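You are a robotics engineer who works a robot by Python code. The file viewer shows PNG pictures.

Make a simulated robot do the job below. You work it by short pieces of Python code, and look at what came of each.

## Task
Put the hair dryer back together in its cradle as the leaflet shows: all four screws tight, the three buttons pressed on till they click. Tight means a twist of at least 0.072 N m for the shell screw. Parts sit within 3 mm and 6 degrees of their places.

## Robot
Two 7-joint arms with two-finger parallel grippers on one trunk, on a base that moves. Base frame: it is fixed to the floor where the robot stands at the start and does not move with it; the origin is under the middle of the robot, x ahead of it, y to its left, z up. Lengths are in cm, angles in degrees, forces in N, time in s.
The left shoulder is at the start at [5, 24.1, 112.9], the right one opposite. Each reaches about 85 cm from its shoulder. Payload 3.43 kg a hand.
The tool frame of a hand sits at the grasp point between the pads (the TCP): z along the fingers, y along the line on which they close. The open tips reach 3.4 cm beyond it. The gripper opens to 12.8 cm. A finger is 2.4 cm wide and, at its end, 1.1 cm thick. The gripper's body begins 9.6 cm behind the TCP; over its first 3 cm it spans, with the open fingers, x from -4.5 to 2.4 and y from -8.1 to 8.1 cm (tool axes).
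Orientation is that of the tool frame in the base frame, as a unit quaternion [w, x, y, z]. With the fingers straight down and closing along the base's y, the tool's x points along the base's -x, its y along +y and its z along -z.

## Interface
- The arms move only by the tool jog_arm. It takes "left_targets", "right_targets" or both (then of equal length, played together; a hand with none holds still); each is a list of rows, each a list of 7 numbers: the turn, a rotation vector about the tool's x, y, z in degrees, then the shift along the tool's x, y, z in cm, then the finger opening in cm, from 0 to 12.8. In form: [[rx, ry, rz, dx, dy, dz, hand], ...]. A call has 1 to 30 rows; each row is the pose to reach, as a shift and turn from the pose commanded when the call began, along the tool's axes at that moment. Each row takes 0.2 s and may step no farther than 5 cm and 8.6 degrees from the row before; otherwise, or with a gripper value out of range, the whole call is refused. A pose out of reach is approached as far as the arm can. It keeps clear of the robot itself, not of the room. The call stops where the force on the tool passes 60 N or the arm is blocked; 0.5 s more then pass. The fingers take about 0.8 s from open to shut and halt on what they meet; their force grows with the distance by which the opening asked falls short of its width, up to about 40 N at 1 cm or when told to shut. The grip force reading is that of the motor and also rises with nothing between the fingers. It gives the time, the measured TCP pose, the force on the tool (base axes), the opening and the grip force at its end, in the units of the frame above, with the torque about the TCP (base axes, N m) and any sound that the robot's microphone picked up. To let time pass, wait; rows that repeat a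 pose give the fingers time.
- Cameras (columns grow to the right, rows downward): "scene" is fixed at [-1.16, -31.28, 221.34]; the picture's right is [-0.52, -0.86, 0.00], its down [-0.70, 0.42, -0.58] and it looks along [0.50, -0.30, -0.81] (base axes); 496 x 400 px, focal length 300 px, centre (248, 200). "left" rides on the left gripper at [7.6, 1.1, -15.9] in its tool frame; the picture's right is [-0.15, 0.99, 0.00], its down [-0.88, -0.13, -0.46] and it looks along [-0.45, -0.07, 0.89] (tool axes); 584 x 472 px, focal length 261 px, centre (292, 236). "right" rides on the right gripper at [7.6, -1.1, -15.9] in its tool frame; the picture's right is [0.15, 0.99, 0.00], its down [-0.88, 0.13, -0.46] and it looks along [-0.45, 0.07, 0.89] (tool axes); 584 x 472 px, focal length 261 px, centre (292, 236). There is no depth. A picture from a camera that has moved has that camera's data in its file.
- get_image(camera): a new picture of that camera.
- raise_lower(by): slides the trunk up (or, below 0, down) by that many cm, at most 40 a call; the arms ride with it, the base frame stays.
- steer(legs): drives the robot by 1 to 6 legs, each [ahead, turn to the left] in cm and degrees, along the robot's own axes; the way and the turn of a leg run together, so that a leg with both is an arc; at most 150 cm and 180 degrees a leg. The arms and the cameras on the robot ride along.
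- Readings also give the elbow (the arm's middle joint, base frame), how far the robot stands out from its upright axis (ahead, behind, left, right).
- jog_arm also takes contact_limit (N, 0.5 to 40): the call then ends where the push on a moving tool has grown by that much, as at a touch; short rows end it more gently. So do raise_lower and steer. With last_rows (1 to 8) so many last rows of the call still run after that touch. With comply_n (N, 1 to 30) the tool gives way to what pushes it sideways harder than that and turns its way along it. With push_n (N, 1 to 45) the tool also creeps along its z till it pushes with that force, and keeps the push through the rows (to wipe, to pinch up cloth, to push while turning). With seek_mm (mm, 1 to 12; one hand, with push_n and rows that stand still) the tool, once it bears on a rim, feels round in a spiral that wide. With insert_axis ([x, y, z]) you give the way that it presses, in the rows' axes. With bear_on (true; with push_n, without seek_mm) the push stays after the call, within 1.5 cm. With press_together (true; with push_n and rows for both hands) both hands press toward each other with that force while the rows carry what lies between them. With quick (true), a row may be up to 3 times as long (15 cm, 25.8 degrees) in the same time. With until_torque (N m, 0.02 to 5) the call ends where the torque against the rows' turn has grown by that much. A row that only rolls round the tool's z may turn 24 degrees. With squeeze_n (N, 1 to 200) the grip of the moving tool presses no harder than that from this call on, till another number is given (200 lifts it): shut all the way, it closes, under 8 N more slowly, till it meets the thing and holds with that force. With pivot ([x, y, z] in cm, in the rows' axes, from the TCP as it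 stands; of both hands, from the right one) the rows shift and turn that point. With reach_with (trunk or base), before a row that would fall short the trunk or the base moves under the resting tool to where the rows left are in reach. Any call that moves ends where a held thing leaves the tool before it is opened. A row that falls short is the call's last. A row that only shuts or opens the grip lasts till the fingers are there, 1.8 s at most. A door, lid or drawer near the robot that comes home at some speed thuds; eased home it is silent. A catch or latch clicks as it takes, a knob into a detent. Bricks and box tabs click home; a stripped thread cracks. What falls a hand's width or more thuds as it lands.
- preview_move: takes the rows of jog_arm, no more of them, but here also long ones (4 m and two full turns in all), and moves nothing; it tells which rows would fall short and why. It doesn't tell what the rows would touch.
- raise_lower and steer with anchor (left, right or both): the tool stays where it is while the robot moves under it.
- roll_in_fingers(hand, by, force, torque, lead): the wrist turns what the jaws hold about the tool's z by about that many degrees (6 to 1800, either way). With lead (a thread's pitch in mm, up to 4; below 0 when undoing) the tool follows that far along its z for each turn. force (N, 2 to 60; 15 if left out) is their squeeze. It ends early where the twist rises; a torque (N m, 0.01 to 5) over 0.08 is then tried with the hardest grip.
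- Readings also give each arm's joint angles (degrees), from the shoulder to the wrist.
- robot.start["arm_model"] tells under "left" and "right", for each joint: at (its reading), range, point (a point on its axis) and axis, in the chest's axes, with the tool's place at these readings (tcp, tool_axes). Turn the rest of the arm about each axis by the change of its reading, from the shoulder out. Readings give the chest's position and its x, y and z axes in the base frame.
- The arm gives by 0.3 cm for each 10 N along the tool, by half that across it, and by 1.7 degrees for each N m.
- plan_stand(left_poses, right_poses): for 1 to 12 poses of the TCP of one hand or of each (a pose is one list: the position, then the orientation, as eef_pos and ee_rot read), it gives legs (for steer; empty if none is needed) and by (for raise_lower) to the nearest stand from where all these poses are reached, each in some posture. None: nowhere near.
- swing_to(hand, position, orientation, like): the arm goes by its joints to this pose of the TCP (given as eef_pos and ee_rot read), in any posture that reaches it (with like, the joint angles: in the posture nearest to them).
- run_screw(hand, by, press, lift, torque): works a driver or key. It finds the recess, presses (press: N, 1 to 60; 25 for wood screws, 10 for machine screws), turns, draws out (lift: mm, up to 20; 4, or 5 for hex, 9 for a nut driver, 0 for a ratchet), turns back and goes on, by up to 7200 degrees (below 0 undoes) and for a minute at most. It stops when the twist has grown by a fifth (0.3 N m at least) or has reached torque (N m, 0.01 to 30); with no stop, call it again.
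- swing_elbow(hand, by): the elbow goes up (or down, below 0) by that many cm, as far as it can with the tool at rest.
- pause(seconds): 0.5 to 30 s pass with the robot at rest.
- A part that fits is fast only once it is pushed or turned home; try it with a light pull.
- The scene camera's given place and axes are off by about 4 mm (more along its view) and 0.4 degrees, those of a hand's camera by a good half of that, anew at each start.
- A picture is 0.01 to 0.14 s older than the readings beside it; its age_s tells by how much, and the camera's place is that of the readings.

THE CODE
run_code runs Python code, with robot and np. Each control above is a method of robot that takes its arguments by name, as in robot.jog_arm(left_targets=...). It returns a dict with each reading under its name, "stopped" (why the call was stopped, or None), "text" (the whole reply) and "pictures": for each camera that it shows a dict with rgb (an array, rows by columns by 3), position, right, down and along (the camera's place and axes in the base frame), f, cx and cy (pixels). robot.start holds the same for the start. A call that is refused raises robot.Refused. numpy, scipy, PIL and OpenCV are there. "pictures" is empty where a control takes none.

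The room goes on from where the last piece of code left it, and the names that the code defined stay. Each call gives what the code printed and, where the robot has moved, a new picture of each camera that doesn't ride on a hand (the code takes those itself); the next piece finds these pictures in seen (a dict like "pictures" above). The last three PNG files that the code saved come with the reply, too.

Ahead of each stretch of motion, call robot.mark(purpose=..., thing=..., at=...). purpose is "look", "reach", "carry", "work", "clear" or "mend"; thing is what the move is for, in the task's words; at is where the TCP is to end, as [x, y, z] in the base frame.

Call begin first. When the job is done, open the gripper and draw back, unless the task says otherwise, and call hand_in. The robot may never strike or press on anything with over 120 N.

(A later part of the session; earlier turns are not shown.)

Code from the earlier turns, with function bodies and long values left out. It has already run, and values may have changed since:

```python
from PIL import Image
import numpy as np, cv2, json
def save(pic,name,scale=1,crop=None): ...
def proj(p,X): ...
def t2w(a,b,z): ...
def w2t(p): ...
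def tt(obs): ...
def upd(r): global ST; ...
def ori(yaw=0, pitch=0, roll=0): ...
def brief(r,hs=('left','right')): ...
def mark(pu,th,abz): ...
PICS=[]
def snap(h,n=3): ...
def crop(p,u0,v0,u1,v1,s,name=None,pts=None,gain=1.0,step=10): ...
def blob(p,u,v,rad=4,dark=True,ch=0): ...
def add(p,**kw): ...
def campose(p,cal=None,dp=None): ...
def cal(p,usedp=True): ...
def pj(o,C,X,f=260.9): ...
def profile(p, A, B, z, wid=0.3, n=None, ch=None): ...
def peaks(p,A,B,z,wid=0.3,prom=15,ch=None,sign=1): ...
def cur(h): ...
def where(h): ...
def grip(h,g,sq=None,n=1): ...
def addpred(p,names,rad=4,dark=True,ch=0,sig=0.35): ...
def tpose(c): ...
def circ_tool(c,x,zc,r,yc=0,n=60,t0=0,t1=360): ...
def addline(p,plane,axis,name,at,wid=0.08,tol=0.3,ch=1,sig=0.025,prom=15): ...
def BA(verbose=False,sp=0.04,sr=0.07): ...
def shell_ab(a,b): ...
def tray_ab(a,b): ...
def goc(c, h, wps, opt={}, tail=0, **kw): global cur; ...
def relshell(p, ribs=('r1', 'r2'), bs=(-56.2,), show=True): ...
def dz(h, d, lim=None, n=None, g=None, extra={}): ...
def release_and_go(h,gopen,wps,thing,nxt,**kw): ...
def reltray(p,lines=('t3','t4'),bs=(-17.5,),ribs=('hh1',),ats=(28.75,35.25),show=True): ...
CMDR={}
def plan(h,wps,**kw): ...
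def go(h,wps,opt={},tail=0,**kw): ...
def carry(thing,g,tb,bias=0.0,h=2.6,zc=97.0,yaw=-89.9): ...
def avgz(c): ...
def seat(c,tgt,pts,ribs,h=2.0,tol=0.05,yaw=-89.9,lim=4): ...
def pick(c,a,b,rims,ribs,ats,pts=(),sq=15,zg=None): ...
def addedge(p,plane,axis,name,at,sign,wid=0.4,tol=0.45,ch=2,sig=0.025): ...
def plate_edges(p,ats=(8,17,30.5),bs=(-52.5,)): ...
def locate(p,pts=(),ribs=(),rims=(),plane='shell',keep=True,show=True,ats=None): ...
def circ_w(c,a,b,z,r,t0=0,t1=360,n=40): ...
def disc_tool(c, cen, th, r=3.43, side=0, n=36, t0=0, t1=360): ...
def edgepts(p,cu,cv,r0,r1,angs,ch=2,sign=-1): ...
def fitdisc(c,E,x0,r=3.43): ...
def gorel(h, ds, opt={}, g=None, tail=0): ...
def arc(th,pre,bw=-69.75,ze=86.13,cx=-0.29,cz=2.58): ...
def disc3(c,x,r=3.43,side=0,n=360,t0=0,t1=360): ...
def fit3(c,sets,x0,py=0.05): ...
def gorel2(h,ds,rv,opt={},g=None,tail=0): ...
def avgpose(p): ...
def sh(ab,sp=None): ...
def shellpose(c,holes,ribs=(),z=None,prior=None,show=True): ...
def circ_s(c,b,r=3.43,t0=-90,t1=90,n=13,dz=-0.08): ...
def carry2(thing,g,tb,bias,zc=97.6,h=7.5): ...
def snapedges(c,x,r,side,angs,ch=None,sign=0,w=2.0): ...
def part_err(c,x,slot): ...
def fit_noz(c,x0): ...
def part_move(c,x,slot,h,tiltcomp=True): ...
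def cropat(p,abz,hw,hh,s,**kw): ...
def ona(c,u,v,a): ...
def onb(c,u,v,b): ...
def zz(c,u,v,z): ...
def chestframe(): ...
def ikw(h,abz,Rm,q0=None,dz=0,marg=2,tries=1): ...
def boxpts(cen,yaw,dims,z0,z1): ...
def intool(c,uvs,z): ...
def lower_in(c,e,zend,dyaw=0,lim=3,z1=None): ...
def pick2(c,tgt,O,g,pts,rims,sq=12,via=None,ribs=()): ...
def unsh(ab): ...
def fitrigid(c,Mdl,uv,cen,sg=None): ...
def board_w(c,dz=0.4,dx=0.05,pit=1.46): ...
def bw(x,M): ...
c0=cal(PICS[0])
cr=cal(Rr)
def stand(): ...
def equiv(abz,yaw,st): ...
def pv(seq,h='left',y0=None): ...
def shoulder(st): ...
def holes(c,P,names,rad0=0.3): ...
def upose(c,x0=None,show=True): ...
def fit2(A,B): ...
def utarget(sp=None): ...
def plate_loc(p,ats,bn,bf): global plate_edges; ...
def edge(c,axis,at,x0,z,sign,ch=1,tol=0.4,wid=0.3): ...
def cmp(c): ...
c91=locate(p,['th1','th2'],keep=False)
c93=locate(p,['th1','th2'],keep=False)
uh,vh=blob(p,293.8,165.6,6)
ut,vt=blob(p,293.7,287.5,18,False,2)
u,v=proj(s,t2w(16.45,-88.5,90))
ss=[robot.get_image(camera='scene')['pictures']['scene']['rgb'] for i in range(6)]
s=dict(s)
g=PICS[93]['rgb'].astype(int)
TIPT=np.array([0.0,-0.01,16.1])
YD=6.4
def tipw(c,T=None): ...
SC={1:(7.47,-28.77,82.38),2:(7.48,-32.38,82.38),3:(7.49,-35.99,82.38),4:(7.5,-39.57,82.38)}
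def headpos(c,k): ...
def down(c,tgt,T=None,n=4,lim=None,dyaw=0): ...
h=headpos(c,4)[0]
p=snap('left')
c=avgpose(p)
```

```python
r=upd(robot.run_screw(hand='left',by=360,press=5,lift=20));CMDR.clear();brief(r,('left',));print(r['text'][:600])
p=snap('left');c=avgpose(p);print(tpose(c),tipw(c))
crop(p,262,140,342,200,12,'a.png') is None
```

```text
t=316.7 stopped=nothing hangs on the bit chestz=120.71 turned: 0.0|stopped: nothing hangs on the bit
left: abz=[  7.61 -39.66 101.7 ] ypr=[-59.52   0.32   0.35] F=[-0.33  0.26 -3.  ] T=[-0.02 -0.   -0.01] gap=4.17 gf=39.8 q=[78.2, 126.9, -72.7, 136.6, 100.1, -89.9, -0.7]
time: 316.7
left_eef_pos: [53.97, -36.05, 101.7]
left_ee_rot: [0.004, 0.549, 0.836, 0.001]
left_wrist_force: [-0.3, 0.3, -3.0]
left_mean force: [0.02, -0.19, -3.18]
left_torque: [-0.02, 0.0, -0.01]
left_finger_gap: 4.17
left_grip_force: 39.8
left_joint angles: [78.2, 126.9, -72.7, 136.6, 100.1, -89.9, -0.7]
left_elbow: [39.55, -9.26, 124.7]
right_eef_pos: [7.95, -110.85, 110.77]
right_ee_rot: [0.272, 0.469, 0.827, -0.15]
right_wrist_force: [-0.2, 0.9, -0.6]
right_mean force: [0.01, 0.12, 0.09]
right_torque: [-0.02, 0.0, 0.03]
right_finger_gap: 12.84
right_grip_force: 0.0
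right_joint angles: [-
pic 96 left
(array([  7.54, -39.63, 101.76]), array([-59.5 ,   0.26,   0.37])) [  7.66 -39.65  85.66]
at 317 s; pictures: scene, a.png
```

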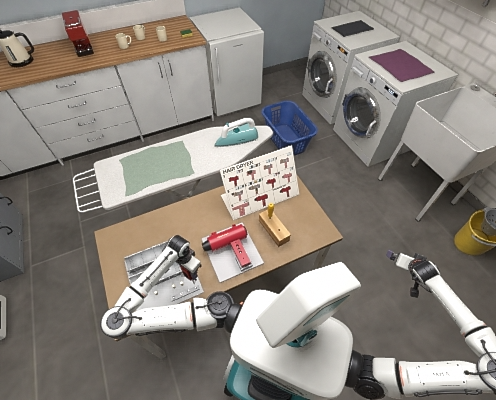

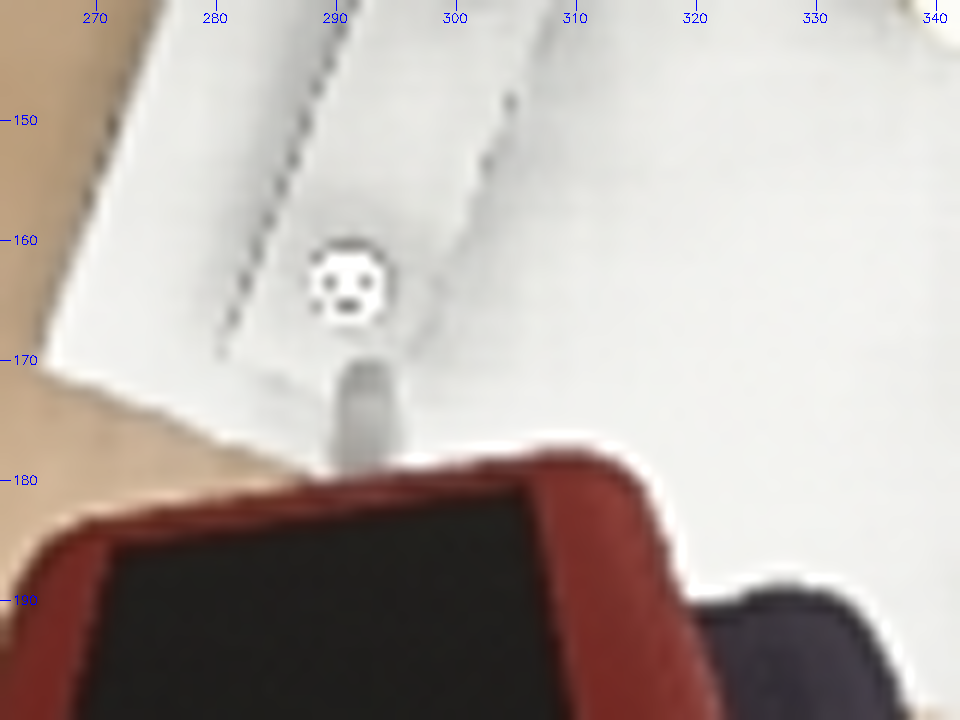

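```python
print(r['text'][600:])
c96=c;c95=cal(PICS[95]);c94=cal(PICS[94])
save(p,'l.png',2)
print(zz(c96,291.2,163.6,82.38),zz(c95,293.7,167.9,82.38),zz(c94,292.0,165.9,82.38))
print(tt([(c96,291.2,163.6),(c95,293.7,167.9),(c94,292.0,165.9)]))
print('top',[intool(c93,[(293.7,287.3)],z) for z in (-6.1,-6.3,-6.5)])
for i in (93,94,96):
    q_=snap('left',12) if i==96 else PICS[i]
    print(i);print(q_['rgb'][167:179,287:299,2].astype(int))
Image.fromarray(np.hstack([crop(PICS[i],280,155,305,185,20) for i in (94,95,97)])).save('a.png')
```

```text
25.9, 124.6, 27.2, 113.8, -91.8, 50.0, -125.8]
right_elbow: [-26.42, -87.88, 136.44]
trunk travel left (down, up): [-37.9, 2.2]
robot x, y, heading: [5.9, -47.64, -55.1]
stands out: [56.6, 28.0, 56.4, 56.6]
chest position: [5.27, -47.65, 120.71]
chest axes: [[0.5731, -0.8195, -0.0001], [0.8195, 0.5731, -0.0002], [0.0003, 0.0001, 1.0]]
turned: 0.0
stopped: nothing hangs on the bit
[  7.47 -39.61  82.38] [  7.54 -39.5   82.38] [  7.61 -39.55  82.38]
(array([  7.44, -39.52,  82.93]), [(0.1, 0.2), (-0.1, 0.2), (0.2, -0.4)])
top [array([[-0.22, -0.02, -6.1 ]]), array([[-0.06,  0.  , -6.3 ]]), array([[ 0.09,  0.02, -6.5 ]])]
93
[[158 159 161  71  55  19   9  13  20  56 125 131]
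 [156 154 158 122  70  41  26  24  33  95 134 128]
 [155 153 152 151 146  57  74  96 110 135 128 124]
 [155 153 153 150 135  80 136 142 139 132 125 123]
 [154 154 152 119  90  70  75  93 132 128 123 122]
 [153 154 154  94  85  78  68  76 131 130 122 122]
 [153 155 154  94  92  91  85  78 124 128 122 122]
 [152 154 154 100  98  95  90  84 120 127 124 123]
 [153 156 147 100  96  92  87  82 102 127 124 123]
 [153 156 138  98  94  90  86  82  91 128 126 125]
 [155 159 139  96  88  86  84  87  94 134 134 134]
 [158 162 144  97  89  87  86  96 106 148 151 152]]
94
[[223 189 246 247 253 218 246 251 204 208 210 217]
 [224 210 189 248 254 250 252 194 201 208 209 219]
 [224 220 212 197 182 171 202 199 206 209 212 218]
 [225 220 221 215 183 158 188 202 207 207 211 212]
 [222 215 218 186 156 156 161 175 205 206 210 210]
 [212 212 212 160 152 160 160 168 214 216 212 209]
 [216 217 215 160 163 171 174 171 211 219 215 211]
 [216 219 220 168 169 173 176 179 209 221 219 213]
 [220 222 214 168 168 169 172 179 199 217 220 216]
 [223 225 205 164 162 162 163 177 193 220 218 215]
 [225 226 205 161 154 154 156 178 197 226 225 222]
 [227 229 208 157 148 148 150 181 206 236 239 237]]
pic 97 left
96
[[216 219 215 199 196 208 207 204 213 205 190 195]
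 [220 221 219 216 207 206 212 204 205 195 195 202]
 [220 222 223 224 218 207 208 211 206 194 201 204]
 [224 226 226 213 161 157 165 192 210 210 208 207]
 [225 226 227 180 151 156 163 186 218 218 214 213]
 [215 223 228 164 154 160 164 181 226 220 216 216]
 [215 212 215 166 171 178 181 182 220 220 217 216]
 [219 215 206 166 170 175 180 185 213 227 226 225]
 [217 214 207 165 165 169 174 182 207 226 230 229]
 [219 214 195 162 159 162 166 182 203 231 233 233]
 [218 220 183 156 153 155 159 183 208 238 238 237]
 [217 223 189 153 146 146 152 188 218 241 233 204]]
at 317 s; pictures: l.png, a.png
```

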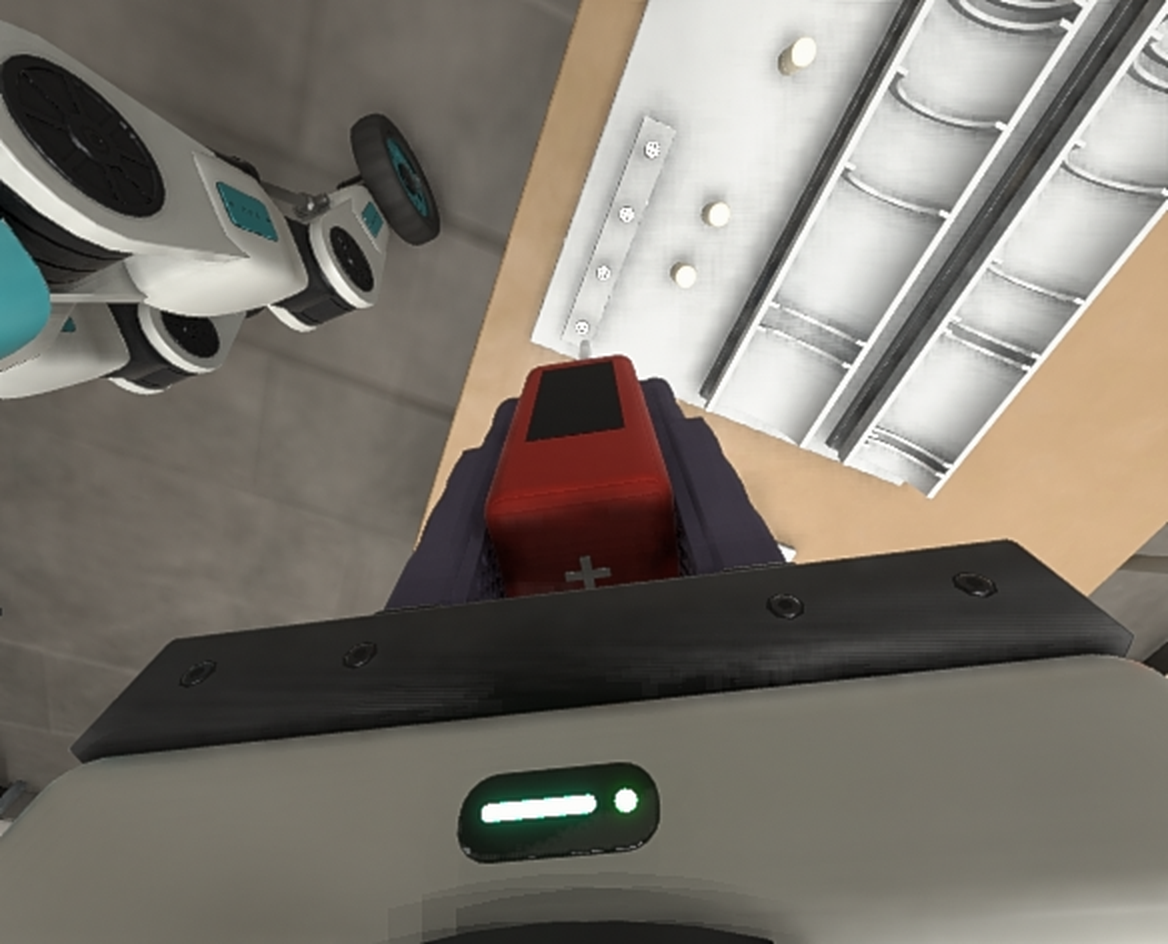

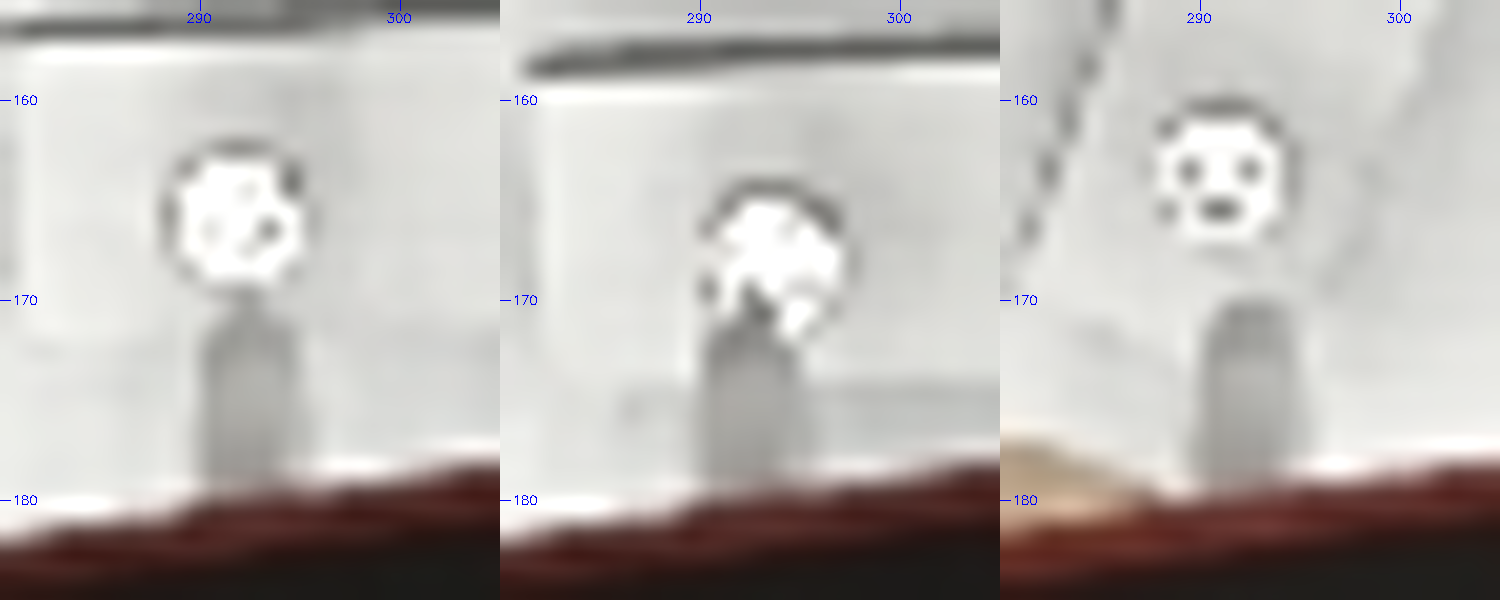

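```python
for z in (15.4,15.8,16.1): print(z,intool(c96,[(292.6,171.5)],z))
TIPT=intool(c96,[(292.6,171.5)],15.85)[0]
mark('mend','screw',(7.5,-39.57,98.2))
h=zz(c96,291.2,163.6,82.38);e=h-tipw(c96);print(e)
r=gorel2('left',[(e[0]*.6,e[1]*.6,-.7),(e[0],e[1],-1.6),(e[0],e[1],-2.3)]+[(e[0],e[1],-2.3-0.2*i) for i in range(1,11)],(0,0,0),opt=dict(contact_limit=2.5))
p=snap('left',8);c=avgpose(p);print(tpose(c),tipw(c))
crop(p,275,152,315,187,24,'a.png',step=5) is None
```

```text
15.4 [[ 0.02 -0.01 15.4 ]]
15.8 [[-0.07 -0.03 15.8 ]]
16.1 [[-0.15 -0.04 16.1 ]]
[-0.22  0.12 -3.53]
t=320.3 stopped=stopped in row 13 (left hand): the force on the tool changed by as much as was asked; the commanded pose now lies on the row's line, as far along as the tool got chestz=120.68 left joints allow a turn about the tool's z of: [170.0, -170.0]|stopped in row 13 (left hand): the force on the tool changed by as much as was asked; the commanded pose now lies on the row's line, as far along as the tool got
left: abz=[  7.59 -39.58  97.75] ypr=[-59.52   0.32   0.35] F=[ 0.41  0.76 -1.5 ] T=[-0.02 -0.01 -0.01] gap=4.17 gf=39.8 q=[75.9, 126.9, -80.9, 137.6, 93.7, -82.0, -0.3]
pic 98 left
(array([  7.57, -39.59,  97.71]), array([-59.45,   0.32,   0.37])) [  7.73 -39.7   81.86]
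at 320 s; pictures: scene, a.png
```

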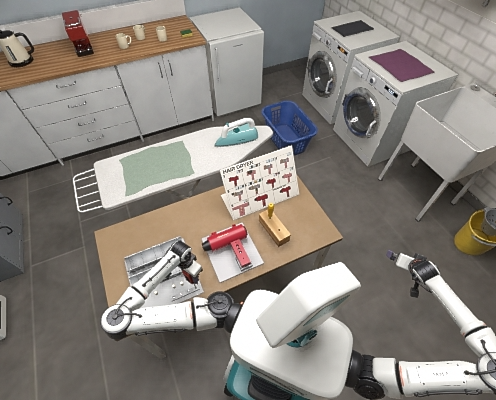

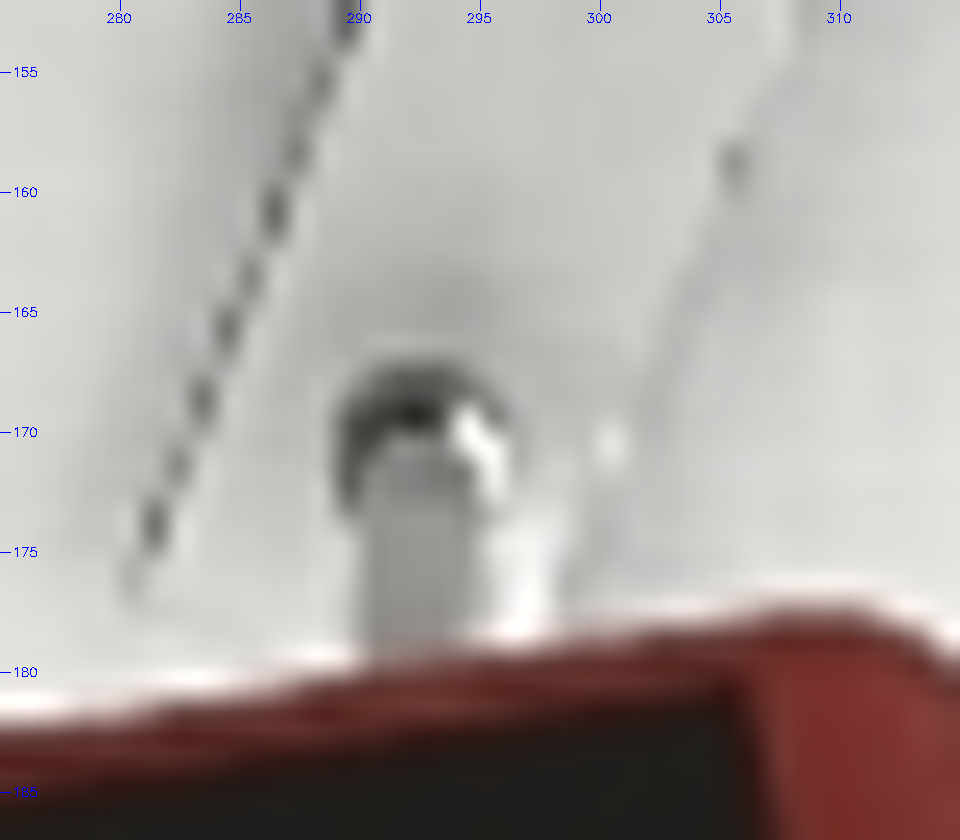

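```python
c98=c
print(zz(c98,292.7,171.0,82.38),[headpos(c98,k)[0] for k in (3,2,1)],[headpos(c96,k)[0] for k in (3,2,1)])
r=dz('left',0.9,n=3)
p=snap('left',8);c=avgpose(p);print(tpose(c))
crop(p,275,152,315,187,24,'a.png',step=5) is None
```

```text
[  7.66 -39.53  82.38] [array([  7.69, -36.01,  82.38]), array([  7.63, -32.35,  82.38]), array([  7.6 , -28.77,  82.38])] [array([  7.48, -35.98,  82.38]), array([  7.48, -32.38,  82.38]), array([  7.49, -28.78,  82.38])]
t=321.1 stopped=None chestz=120.68 left joints allow a turn about the tool's z of: [170.0, -170.0]
left: abz=[  7.43 -39.63  98.56] ypr=[-59.52   0.32   0.35] F=[ 0.66  0.38 -2.7 ] T=[-0.01 -0.01  0.  ] gap=4.17 gf=39.7 q=[76.1, 127.3, -79.0, 137.7, 95.1, -83.4, -0.6]
pic 99 left
(array([  7.42, -39.62,  98.63]), array([-59.46,   0.34,   0.38]))
at 321 s; pictures: scene, a.png
```

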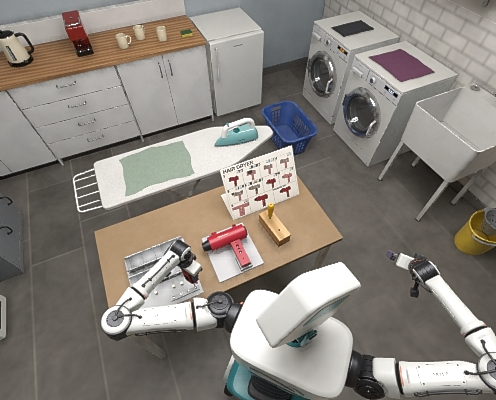

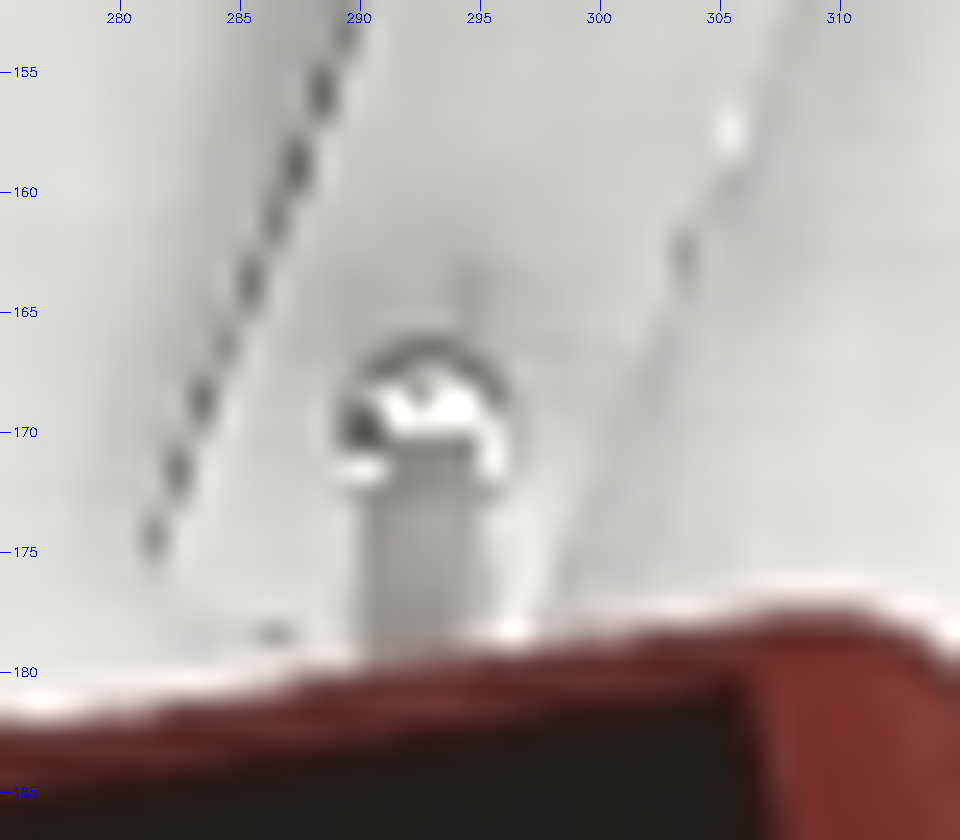

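```python
c99=c
TIPT=intool(c96,[(292.6,171.4)],15.45)[0];print(TIPT)
print(tipw(c99),zz(c99,292.8,170.0,82.38),[headpos(c99,k)[0] for k in (3,2,1)])
print(tipw(c98),zz(c98,292.7,171.0,82.38))
print('first try',tipw(c95),zz(c95,293.7,167.9,82.38))
Image.fromarray(np.hstack([crop(PICS[i],280,125,315,185,12) for i in (97,98,99)])).save('a.png')
```

```text
[ 0.02 -0.01 15.45]
[  7.54 -39.64  83.18] [  7.57 -39.65  82.38] [array([  7.53, -36.07,  82.38]), array([  7.6 , -32.43,  82.38]), array([  7.56, -28.84,  82.38])]
[  7.68 -39.6   82.26] [  7.66 -39.53  82.38]
first try [  7.68 -39.65  83.58] [  7.54 -39.5   82.38]
at 321 s; pictures: a.png
```

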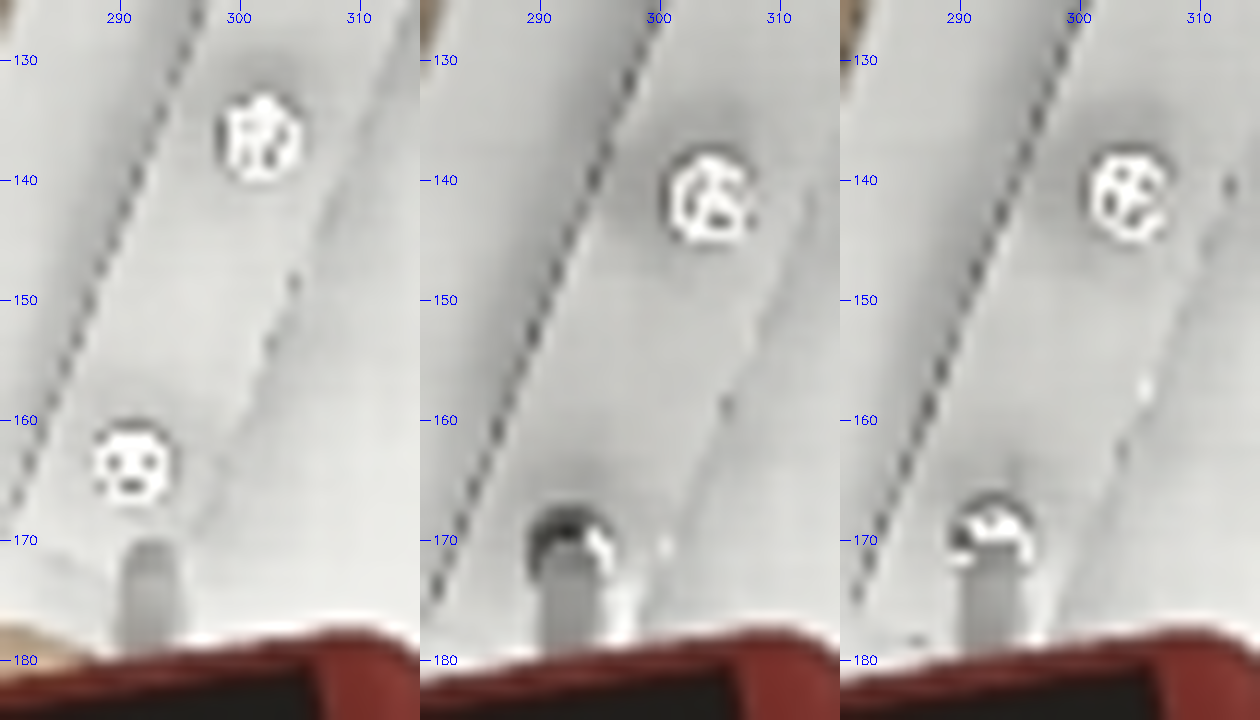

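```python
mark('work','screw',(7.5,-39.57,100))
r=upd(robot.run_screw(hand='left',by=360,press=6,lift=20));CMDR.clear();brief(r,('left',));print(r['text'][-200:])
p=snap('left',8);c=avgpose(p);print(tpose(c),tipw(c))
crop(p,275,142,325,187,20,'a.png',step=5) is None
```

```text
t=431.9 stopped=nothing hangs on the bit chestz=120.68 turned: 0.0|stopped: nothing hangs on the bit
left: abz=[  7.41 -39.44 101.82] ypr=[-125.65    0.44    0.43] F=[-0.69 -0.09 -2.3 ] T=[ 0.   -0.03  0.03] gap=4.17 gf=39.8 q=[69.7, 129.6, -68.6, 136.5, 102.9, -83.9, -68.9]
[56.6, 28.0, 56.5, 56.6]
chest position: [5.27, -47.65, 120.68]
chest axes: [[0.5731, -0.8195, -0.0001], [0.8195, 0.5731, -0.0002], [0.0003, 0.0001, 1.0]]
turned: 0.0
stopped: nothing hangs on the bit
pic 100 left
(array([  7.48, -39.42, 101.81]), array([-125.62,    0.43,    0.47])) [  7.52 -39.57  86.36]
at 432 s; pictures: scene, a.png
```

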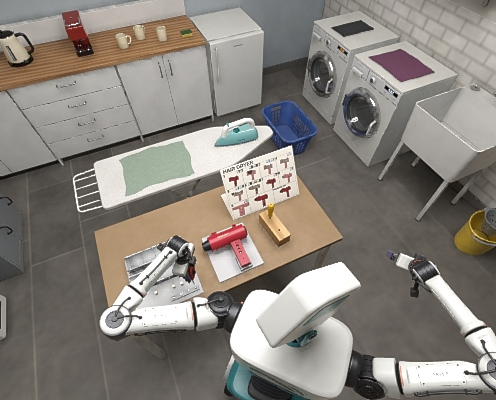

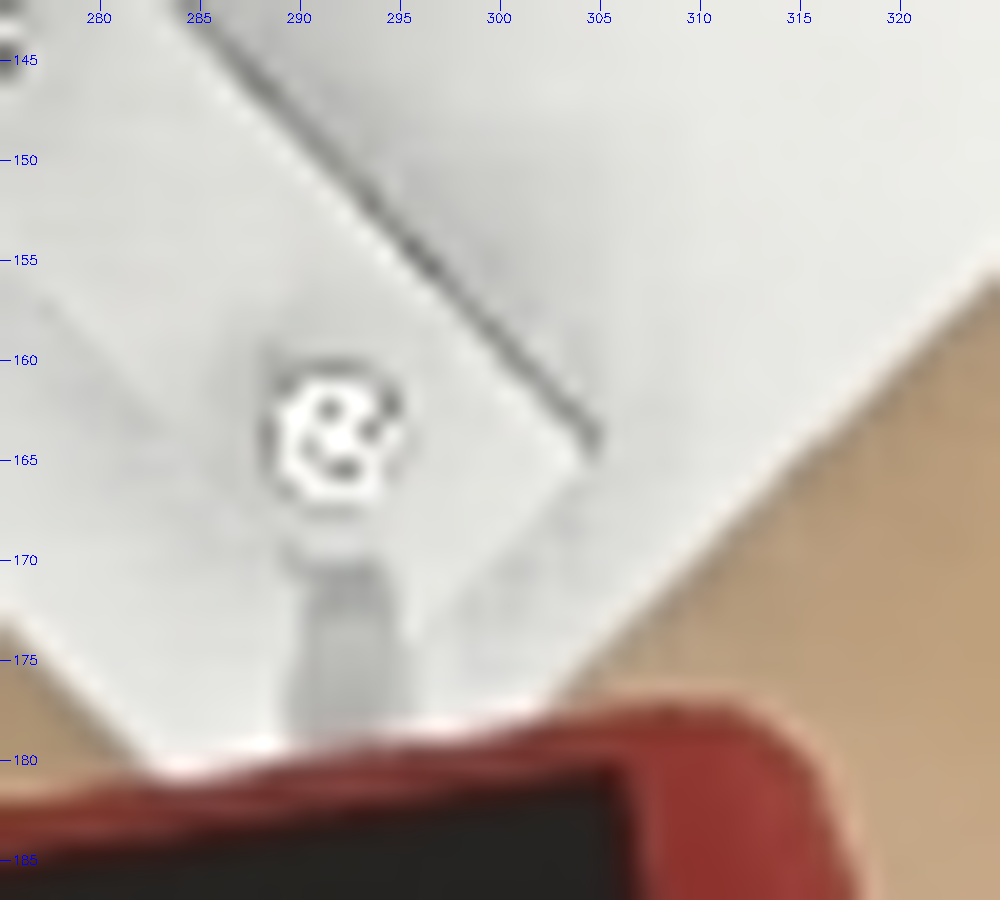

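```python
c100=c
mark('mend','screw',(7.5,-39.57,97.6))
h=zz(c100,291.8,163.8,82.38);e=h-tipw(c100);print(h,e)
r=gorel2('left',[(e[0]*.6,e[1]*.6,-1),(e[0],e[1],-2.3),(e[0],e[1],-3.2),(e[0],e[1],-3.6)],(0,0,0))
p=snap('left',8);c=avgpose(p);print(tpose(c),tipw(c),[headpos(c,k)[0] for k in (3,2,1)])
a=crop(p,275,152,315,187,14,step=5)
r=upd(robot.jog_arm(left_targets=[[0,0,0,0,0,0,0]]*5,push_n=5));brief(r,('left',))
p=snap('left',8);c=avgpose(p);print(tpose(c),tipw(c),[headpos(c,k)[0] for k in (3,2,1)])
b=crop(p,275,152,315,187,14,step=5)
Image.fromarray(np.hstack([a,b])).save('a.png')
```

```text
[  7.49 -39.5   82.38] [-0.02  0.07 -3.98]
t=433.2 stopped=None chestz=120.68 left joints allow a turn about the tool's z of: [100.0, -240.0]
left: abz=[  7.5  -39.26  98.26] ypr=[-125.65    0.44    0.43] F=[-1.24  0.25 -2.4 ] T=[-0.03  0.01 -0.03] gap=4.17 gf=40.2 q=[68.0, 128.8, -75.9, 137.3, 97.1, -77.3, -68.3]
pic 101 left
(array([  7.44, -39.29,  98.33]), array([-125.59,    0.41,    0.4 ])) [  7.47 -39.42  82.88] [array([  6.96, -36.25,  82.38]), array([  7.56, -32.22,  82.38]), array([  7.5 , -28.66,  82.38])]
t=434.3 stopped=None chestz=120.7 left joints allow a turn about the tool's z of: [100.0, -240.0]
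left: abz=[  7.41 -39.38  97.75] ypr=[-125.65    0.38    0.58] F=[-0.45  0.35  2.9 ] T=[-0.03 -0.    0.03] gap=4.17 gf=39.9 q=[67.7, 128.7, -77.0, 137.2, 96.2, -76.2, -68.3]
pic 102 left
(array([  7.43, -39.44,  97.78]), array([-125.55,    0.43,    0.58])) [  7.49 -39.6   82.33] [array([  6.92, -36.61,  82.38]), array([  7.49, -32.4 ,  82.38]), array([  7.49, -28.88,  82.38])]
at 434 s; pictures: scene, a.png
```

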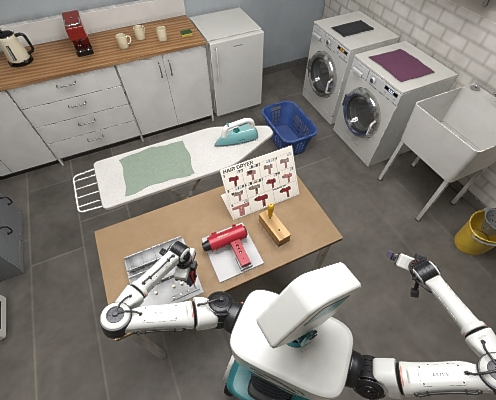

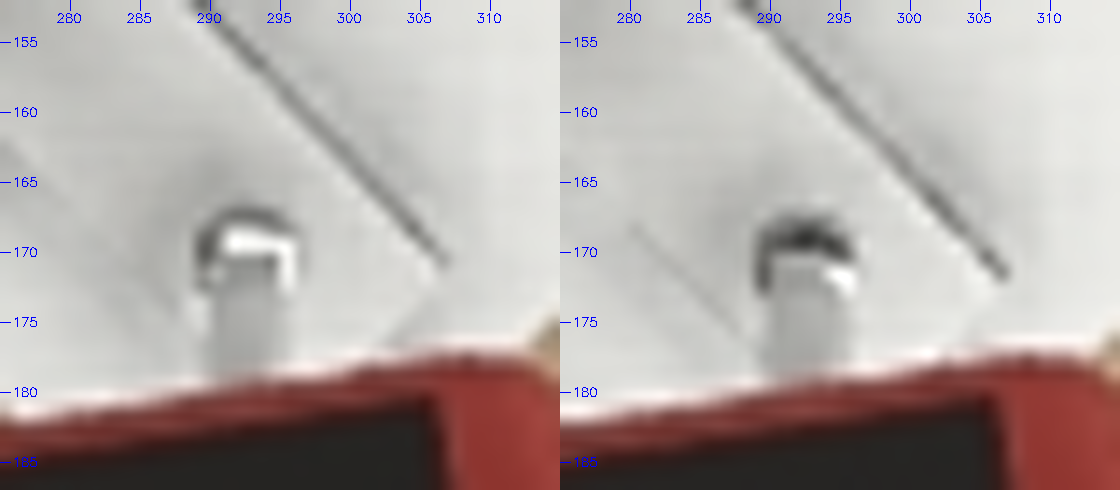

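```python
r=upd(robot.jog_arm(left_targets=[[0,0,-8*(i+1),0,0,0,0] for i in range(8)],push_n=5));brief(r,('left',))
p=snap('left',8);c=avgpose(p);print(tpose(c),tipw(c),[headpos(c,k)[0] for k in (3,2,1)])
crop(p,275,152,315,187,20,'a.png',step=5) is None
```

```text
t=436.3 stopped=None chestz=120.68 left joints allow a turn about the tool's z of: [160.0, -180.0]
left: abz=[  7.4  -39.4   97.75] ypr=[-61.58   0.86   0.17] F=[ 0.81 -0.81  0.5 ] T=[-0.07 -0.09 -0.01] gap=4.17 gf=39.9 q=[62.3, 129.7, -74.2, 137.4, 97.5, -72.5, -4.5]
pic 103 left
(array([  7.36, -39.42,  97.74]), array([-61.58,   0.77,   0.04])) [  7.45 -39.58  82.29] [array([  7.54, -36.02,  82.38]), array([  7.5 , -32.4 ,  82.38]), array([  7.5 , -28.81,  82.38])]
at 436 s; pictures: scene, a.png
```

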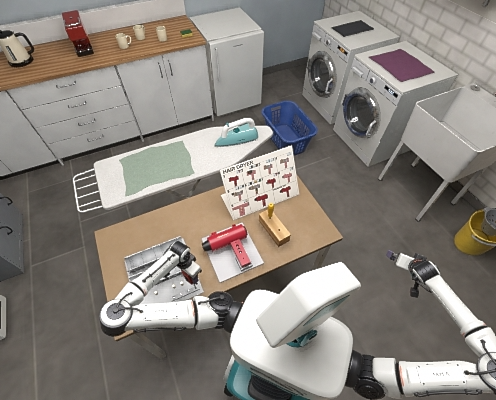

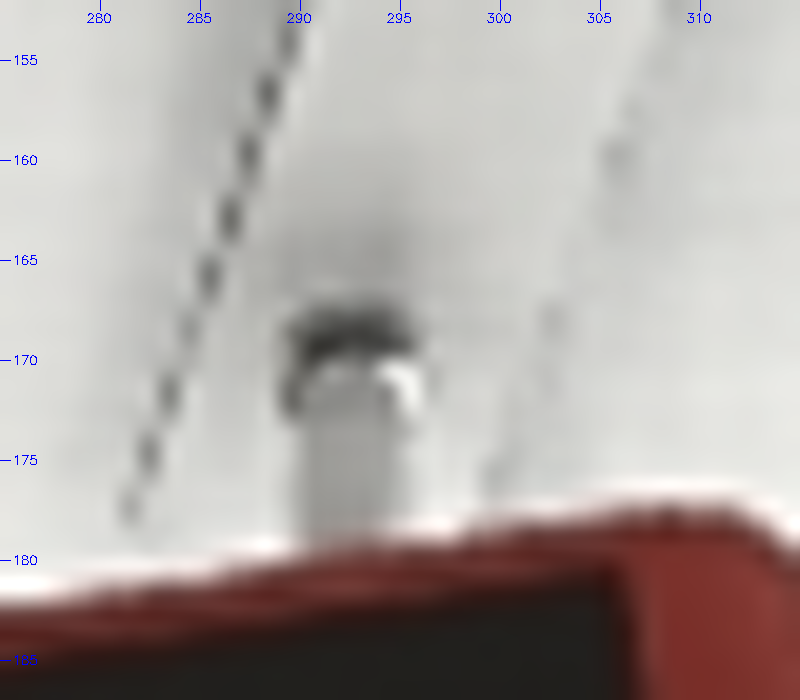

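```python
r=upd(robot.jog_arm(left_targets=[[0,0,0,0,0,0,0]]*7,push_n=14));brief(r,('left',));print(r['text'][-300:])
p=snap('left',8);c=avgpose(p);print(tpose(c),tipw(c),[headpos(c,k)[0] for k in (3,2,1)])
crop(p,275,152,315,187,20,'a.png',step=5) is None
```

```text
t=437.9 stopped=None chestz=120.7 left joints allow a turn about the tool's z of: [160.0, -180.0]
left: abz=[  7.39 -39.4   97.74] ypr=[-61.74   0.83   0.01] F=[ 0.49 -1.55 10.6 ] T=[-0.1  -0.13  0.  ] gap=4.17 gf=40.5 q=[62.3, 129.8, -74.5, 137.3, 97.5, -72.2, -4.9]
low a turn about the tool's z of: [160.0, -180.0]
trunk travel left (down, up): [-37.9, 2.2]
robot x, y, heading: [5.9, -47.64, -55.1]
stands out: [56.6, 28.0, 55.5, 56.7]
chest position: [5.25, -47.56, 120.7]
chest axes: [[0.5731, -0.8195, 0.0003], [0.8195, 0.5731, 0.0008], [-0.0008, -0.0003, 1.0]]
pic 104 left
(array([  7.43, -39.35,  97.7 ]), array([-61.67,   0.87,   0.05])) [  7.54 -39.54  82.25] [array([  7.6 , -35.98,  82.38]), array([  7.55, -32.31,  82.38]), array([  7.54, -28.74,  82.38])]
at 443 s; pictures: scene, a.png
```

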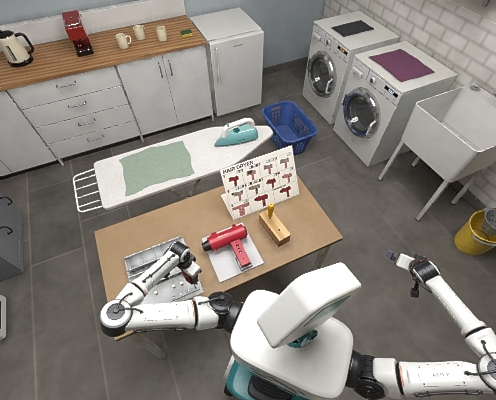

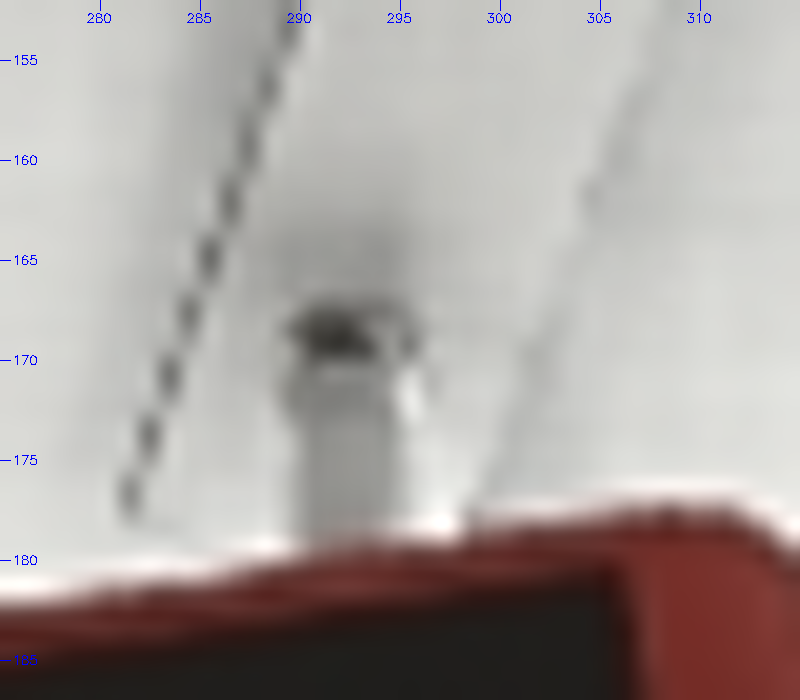

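```python
r=dz('left',2.6,n=6);print(r['text'][-200:])
p=snap('left',8);c=avgpose(p);print(tpose(c),tipw(c),[headpos(c,k)[0] for k in (3,2,1)])
crop(p,275,147,315,187,20,'a.png',step=5) is None
```

```text
t=449.2 stopped=None chestz=120.74 left joints allow a turn about the tool's z of: [160.0, -180.0]
left: abz=[  7.49 -39.34  99.81] ypr=[-61.9    0.57  -0.02] F=[-0.12 -0.62 -2.3 ] T=[-0.04  0.02  0.  ] gap=4.17 gf=39.9 q=[62.6, 130.6, -69.6, 136.9, 101.5, -76.2, -5.8]
 y, heading: [5.9, -47.64, -55.1]
stands out: [56.6, 28.0, 55.4, 56.6]
chest position: [5.39, -47.67, 120.74]
chest axes: [[0.5731, -0.8195, -0.0001], [0.8195, 0.5731, -0.0003], [0.0003, 0.0001, 1.0]]
pic 105 left
(array([  7.53, -39.37,  99.91]), array([-61.77,   0.52,  -0.06])) [  7.56 -39.49  84.46] [array([  7.6 , -35.96,  82.38]), array([  7.63, -32.34,  82.38]), array([  7.59, -28.72,  82.38])]
at 449 s; pictures: scene, a.png
```

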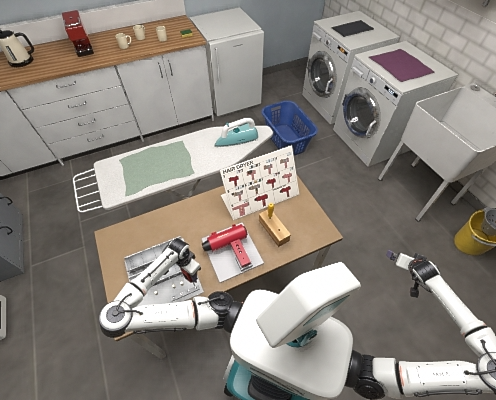

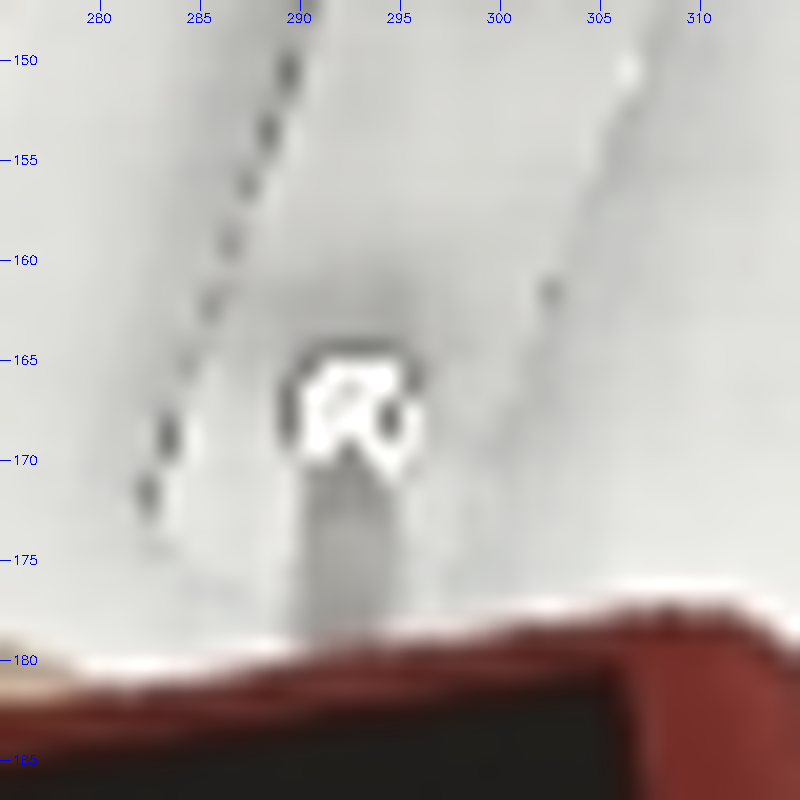

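```python
mark('carry','screwdriver',(16.41,-88.44,96.1))
r=go('left',[((8,-43,104.5),ori(-55),None),((12.5,-66,105.5),ori(-20),None),((16.4,-88.43,104.8),ori(YD),None)],vmax=3.5,blend=2.5,tail=1)
p=snap('left',5);c=locate(p,['th1','th2'],keep=False)
BH=t2w(16.39,-88.43,87.0)
def blockhole(c):
    u,v=proj(c,BH);u,v=blob(c,u,v,6,True,0);return zz(c,u,v,87.0),(u,v)
print(tipw(c),blockhole(c),blockhole(c93))
crop(p,275,147,315,187,20,'a.png',step=5) is None
```

```text
t=453.4 stopped=None chestz=120.75 left joints allow a turn about the tool's z of: [250.0, -80.0]
left: abz=[ 16.41 -88.19 104.74] ypr=[ 6.38 -0.11 -0.12] F=[ 0.33 -0.26 -4.2 ] T=[-0.01 -0.    0.02] gap=4.17 gf=39.8 q=[91.8, 22.7, -76.8, 55.1, 83.4, -102.2, 86.0]
pic 106 left
pic 106 tcp [ 16.33 -88.18 104.75] [ 6.33 -0.06 -0.03] dp [ 0.15  0.11  0.09  0.15  0.   -0.02] res [0.2, 0.6, 1.2, 0.3]
[ 16.3 -88.2  89.3] (array([ 16.37, -88.47,  87.  ]), (290.5278679738974, 167.75074871536205)) (array([ 16.38, -88.46,  87.  ]), (293.72655878153256, 165.8783232474332))
at 453 s; pictures: scene, a.png
```

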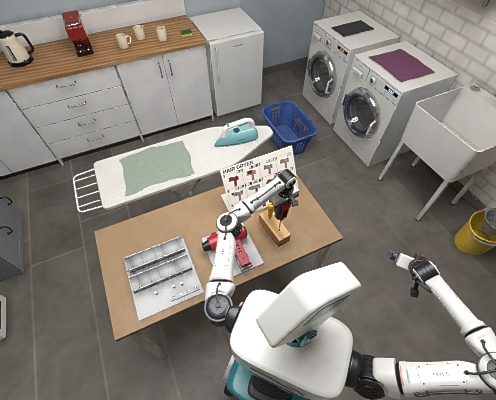

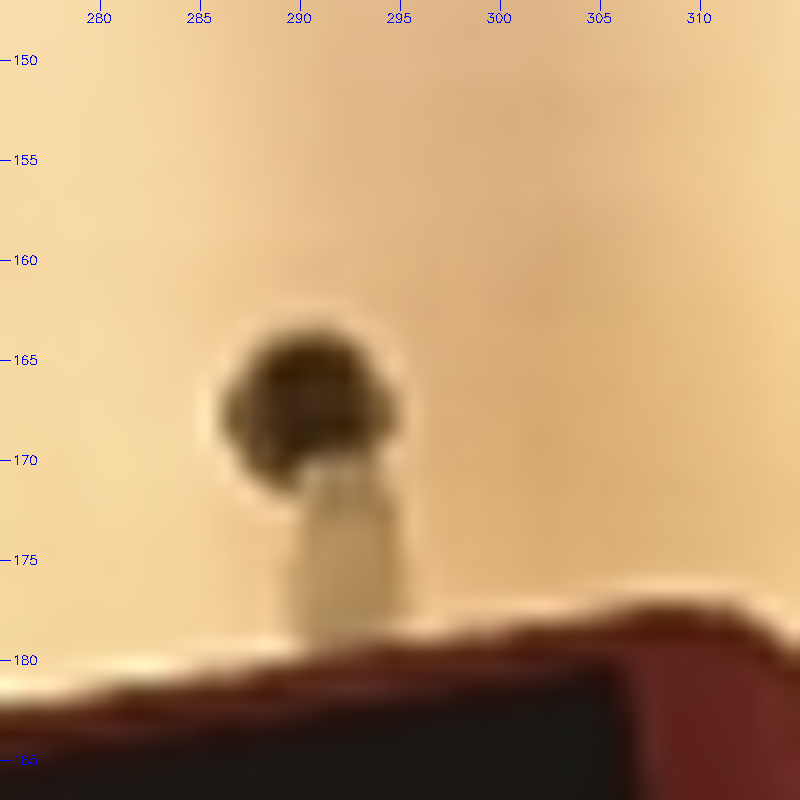

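```python
e=blockhole(c)[0]-tipw(c);D=96.05-tpose(c)[0][2];print(e,D)
zs=[-.4,-1.0,-1.6,-2.2,-3,-4.2,-5.4,-6.6,-7.6,D+.5,D+.2,D]
r=gorel2('left',[(e[0]*min(1,(i+1)*.55),e[1]*min(1,(i+1)*.55),z) for i,z in enumerate(zs)],(0,0,0),opt=dict(contact_limit=4))
p=snap('left',3);c=locate(p,['th1','th2'],keep=False);save(p,'l.png',1.5)
```

```text
[ 0.07 -0.27 -2.3 ] -8.70350878646201
t=455.6 stopped=stopped in row 6 (left hand): the force on the tool changed by as much as was asked; the commanded pose now lies on the row's line, as far along as the tool got chestz=120.75 left joints allow a turn about the tool's z of: [250.0, -80.0]|stopped in row 6 (left hand): the force on the tool changed by as much as was asked; the commanded pose now lies on the row's line, as far along as the tool got
left: abz=[ 16.48 -88.72 101.29] ypr=[6.15 0.23 0.12] F=[ 0.84  1.31 -3.3 ] T=[-0.01 -0.13 -0.05] gap=4.17 gf=39.9 q=[89.1, 22.7, -78.5, 55.5, 82.7, -98.6, 86.2]
pic 107 left
pic 107 tcp [ 16.36 -88.57 101.42] [6.25 0.22 0.11] dp [ 0.01 -0.07 -0.09  0.09  0.06 -0.03] res [-0.1, -0.4, 0.8, -0.3]
at 456 s; pictures: scene, l.png
```

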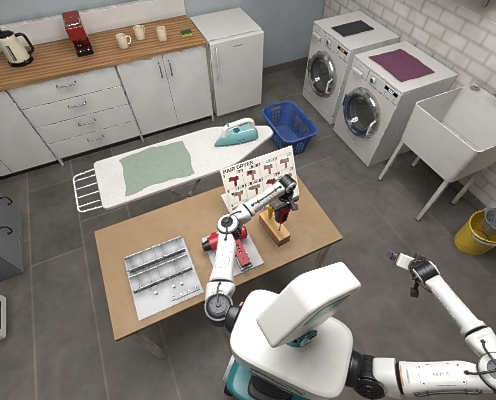

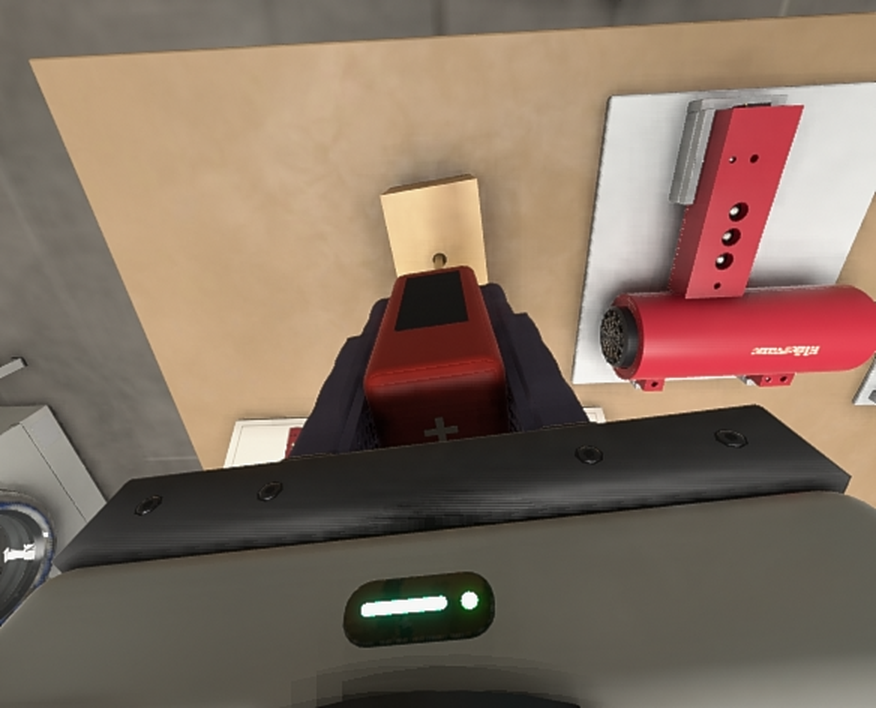

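```python
D=96.05-101.36
zs=[-.15,-.5,-1.2,-2.2,-3.2,-4.2,D+.5,D+.2,D]
r=gorel2('left',[(0.03,0.08,z) for z in zs],(0,0,0),opt=dict(contact_limit=5))
p=snap('left',3);c=locate(p,['th1','th2'],keep=False)
```

```text
t=458.5 stopped=None chestz=120.76 left joints allow a turn about the tool's z of: [250.0, -80.0]
left: abz=[ 16.46 -88.62  96.07] ypr=[6.27 0.23 0.12] F=[ 1.82 -0.08 -3.1 ] T=[ 0.03 -0.22  0.  ] gap=4.17 gf=40.3 q=[83.8, 23.3, -79.0, 56.5, 80.2, -93.9, 86.5]
pic 108 left
pic 108 tcp [ 16.39 -88.49  96.13] [6.36 0.23 0.12] dp [-0.03  0.02  0.04  0.15  0.05 -0.05] res [-0.3, 0.0, 1.3, -0.3]
at 458 s; pictures: scene
```

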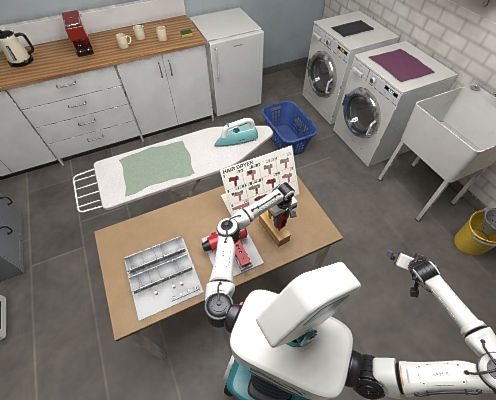

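```python
mark('clear','screwdriver',(16.4,-88.5,106.5))
r=grip('left',6.2)
mark('reach','screw',(8.0,-39.57,85.1))
t=tpose(c)[0]
r=go('left',[((t[0],t[1],107.5),None,6.2),((13,-72,104),ori(3),4),((8.2,-44,92),ori(0),2.2),((8.0,-39.57,90),ori(0),2.2),((8.0,-39.57,86.6),ori(0),2.2)],vmax=3.8,blend=1.6,tail=1)
p=snap('left',5);save(p,'l.png',2);c=avgpose(p);print(tpose(c))
crop(p,255,160,395,230,8,'a.png',pts=[proj(c,t2w(*SC[k])) for k in (2,3,4)]) is None
```

```text
t=459.1 stopped=None chestz=120.77 left joints allow a turn about the tool's z of: [250.0, -80.0]
left: abz=[ 16.4  -88.6   96.23] ypr=[6.27 0.34 0.12] F=[-0.1  -0.01 -0.3 ] T=[-0.02  0.02 -0.01] gap=6.19 gf=0.2 q=[83.8, 23.1, -79.0, 56.3, 80.2, -93.8, 86.5]
t=463.7 stopped=None chestz=120.8 left joints allow a turn about the tool's z of: [240.0, -110.0]
left: abz=[  8.07 -39.65  86.6 ] ypr=[-0.15 -0.33 -0.25] F=[ 0.28 -0.67  0.  ] T=[0.02 0.02 0.02] gap=2.17 gf=0.1 q=[66.3, 117.2, -99.6, 131.4, 77.4, -59.9, 64.4]
pic 109 left
(array([  8.04, -39.61,  86.6 ]), array([-0.09, -0.32, -0.26]))
at 464 s; pictures: scene, l.png, a.png
```

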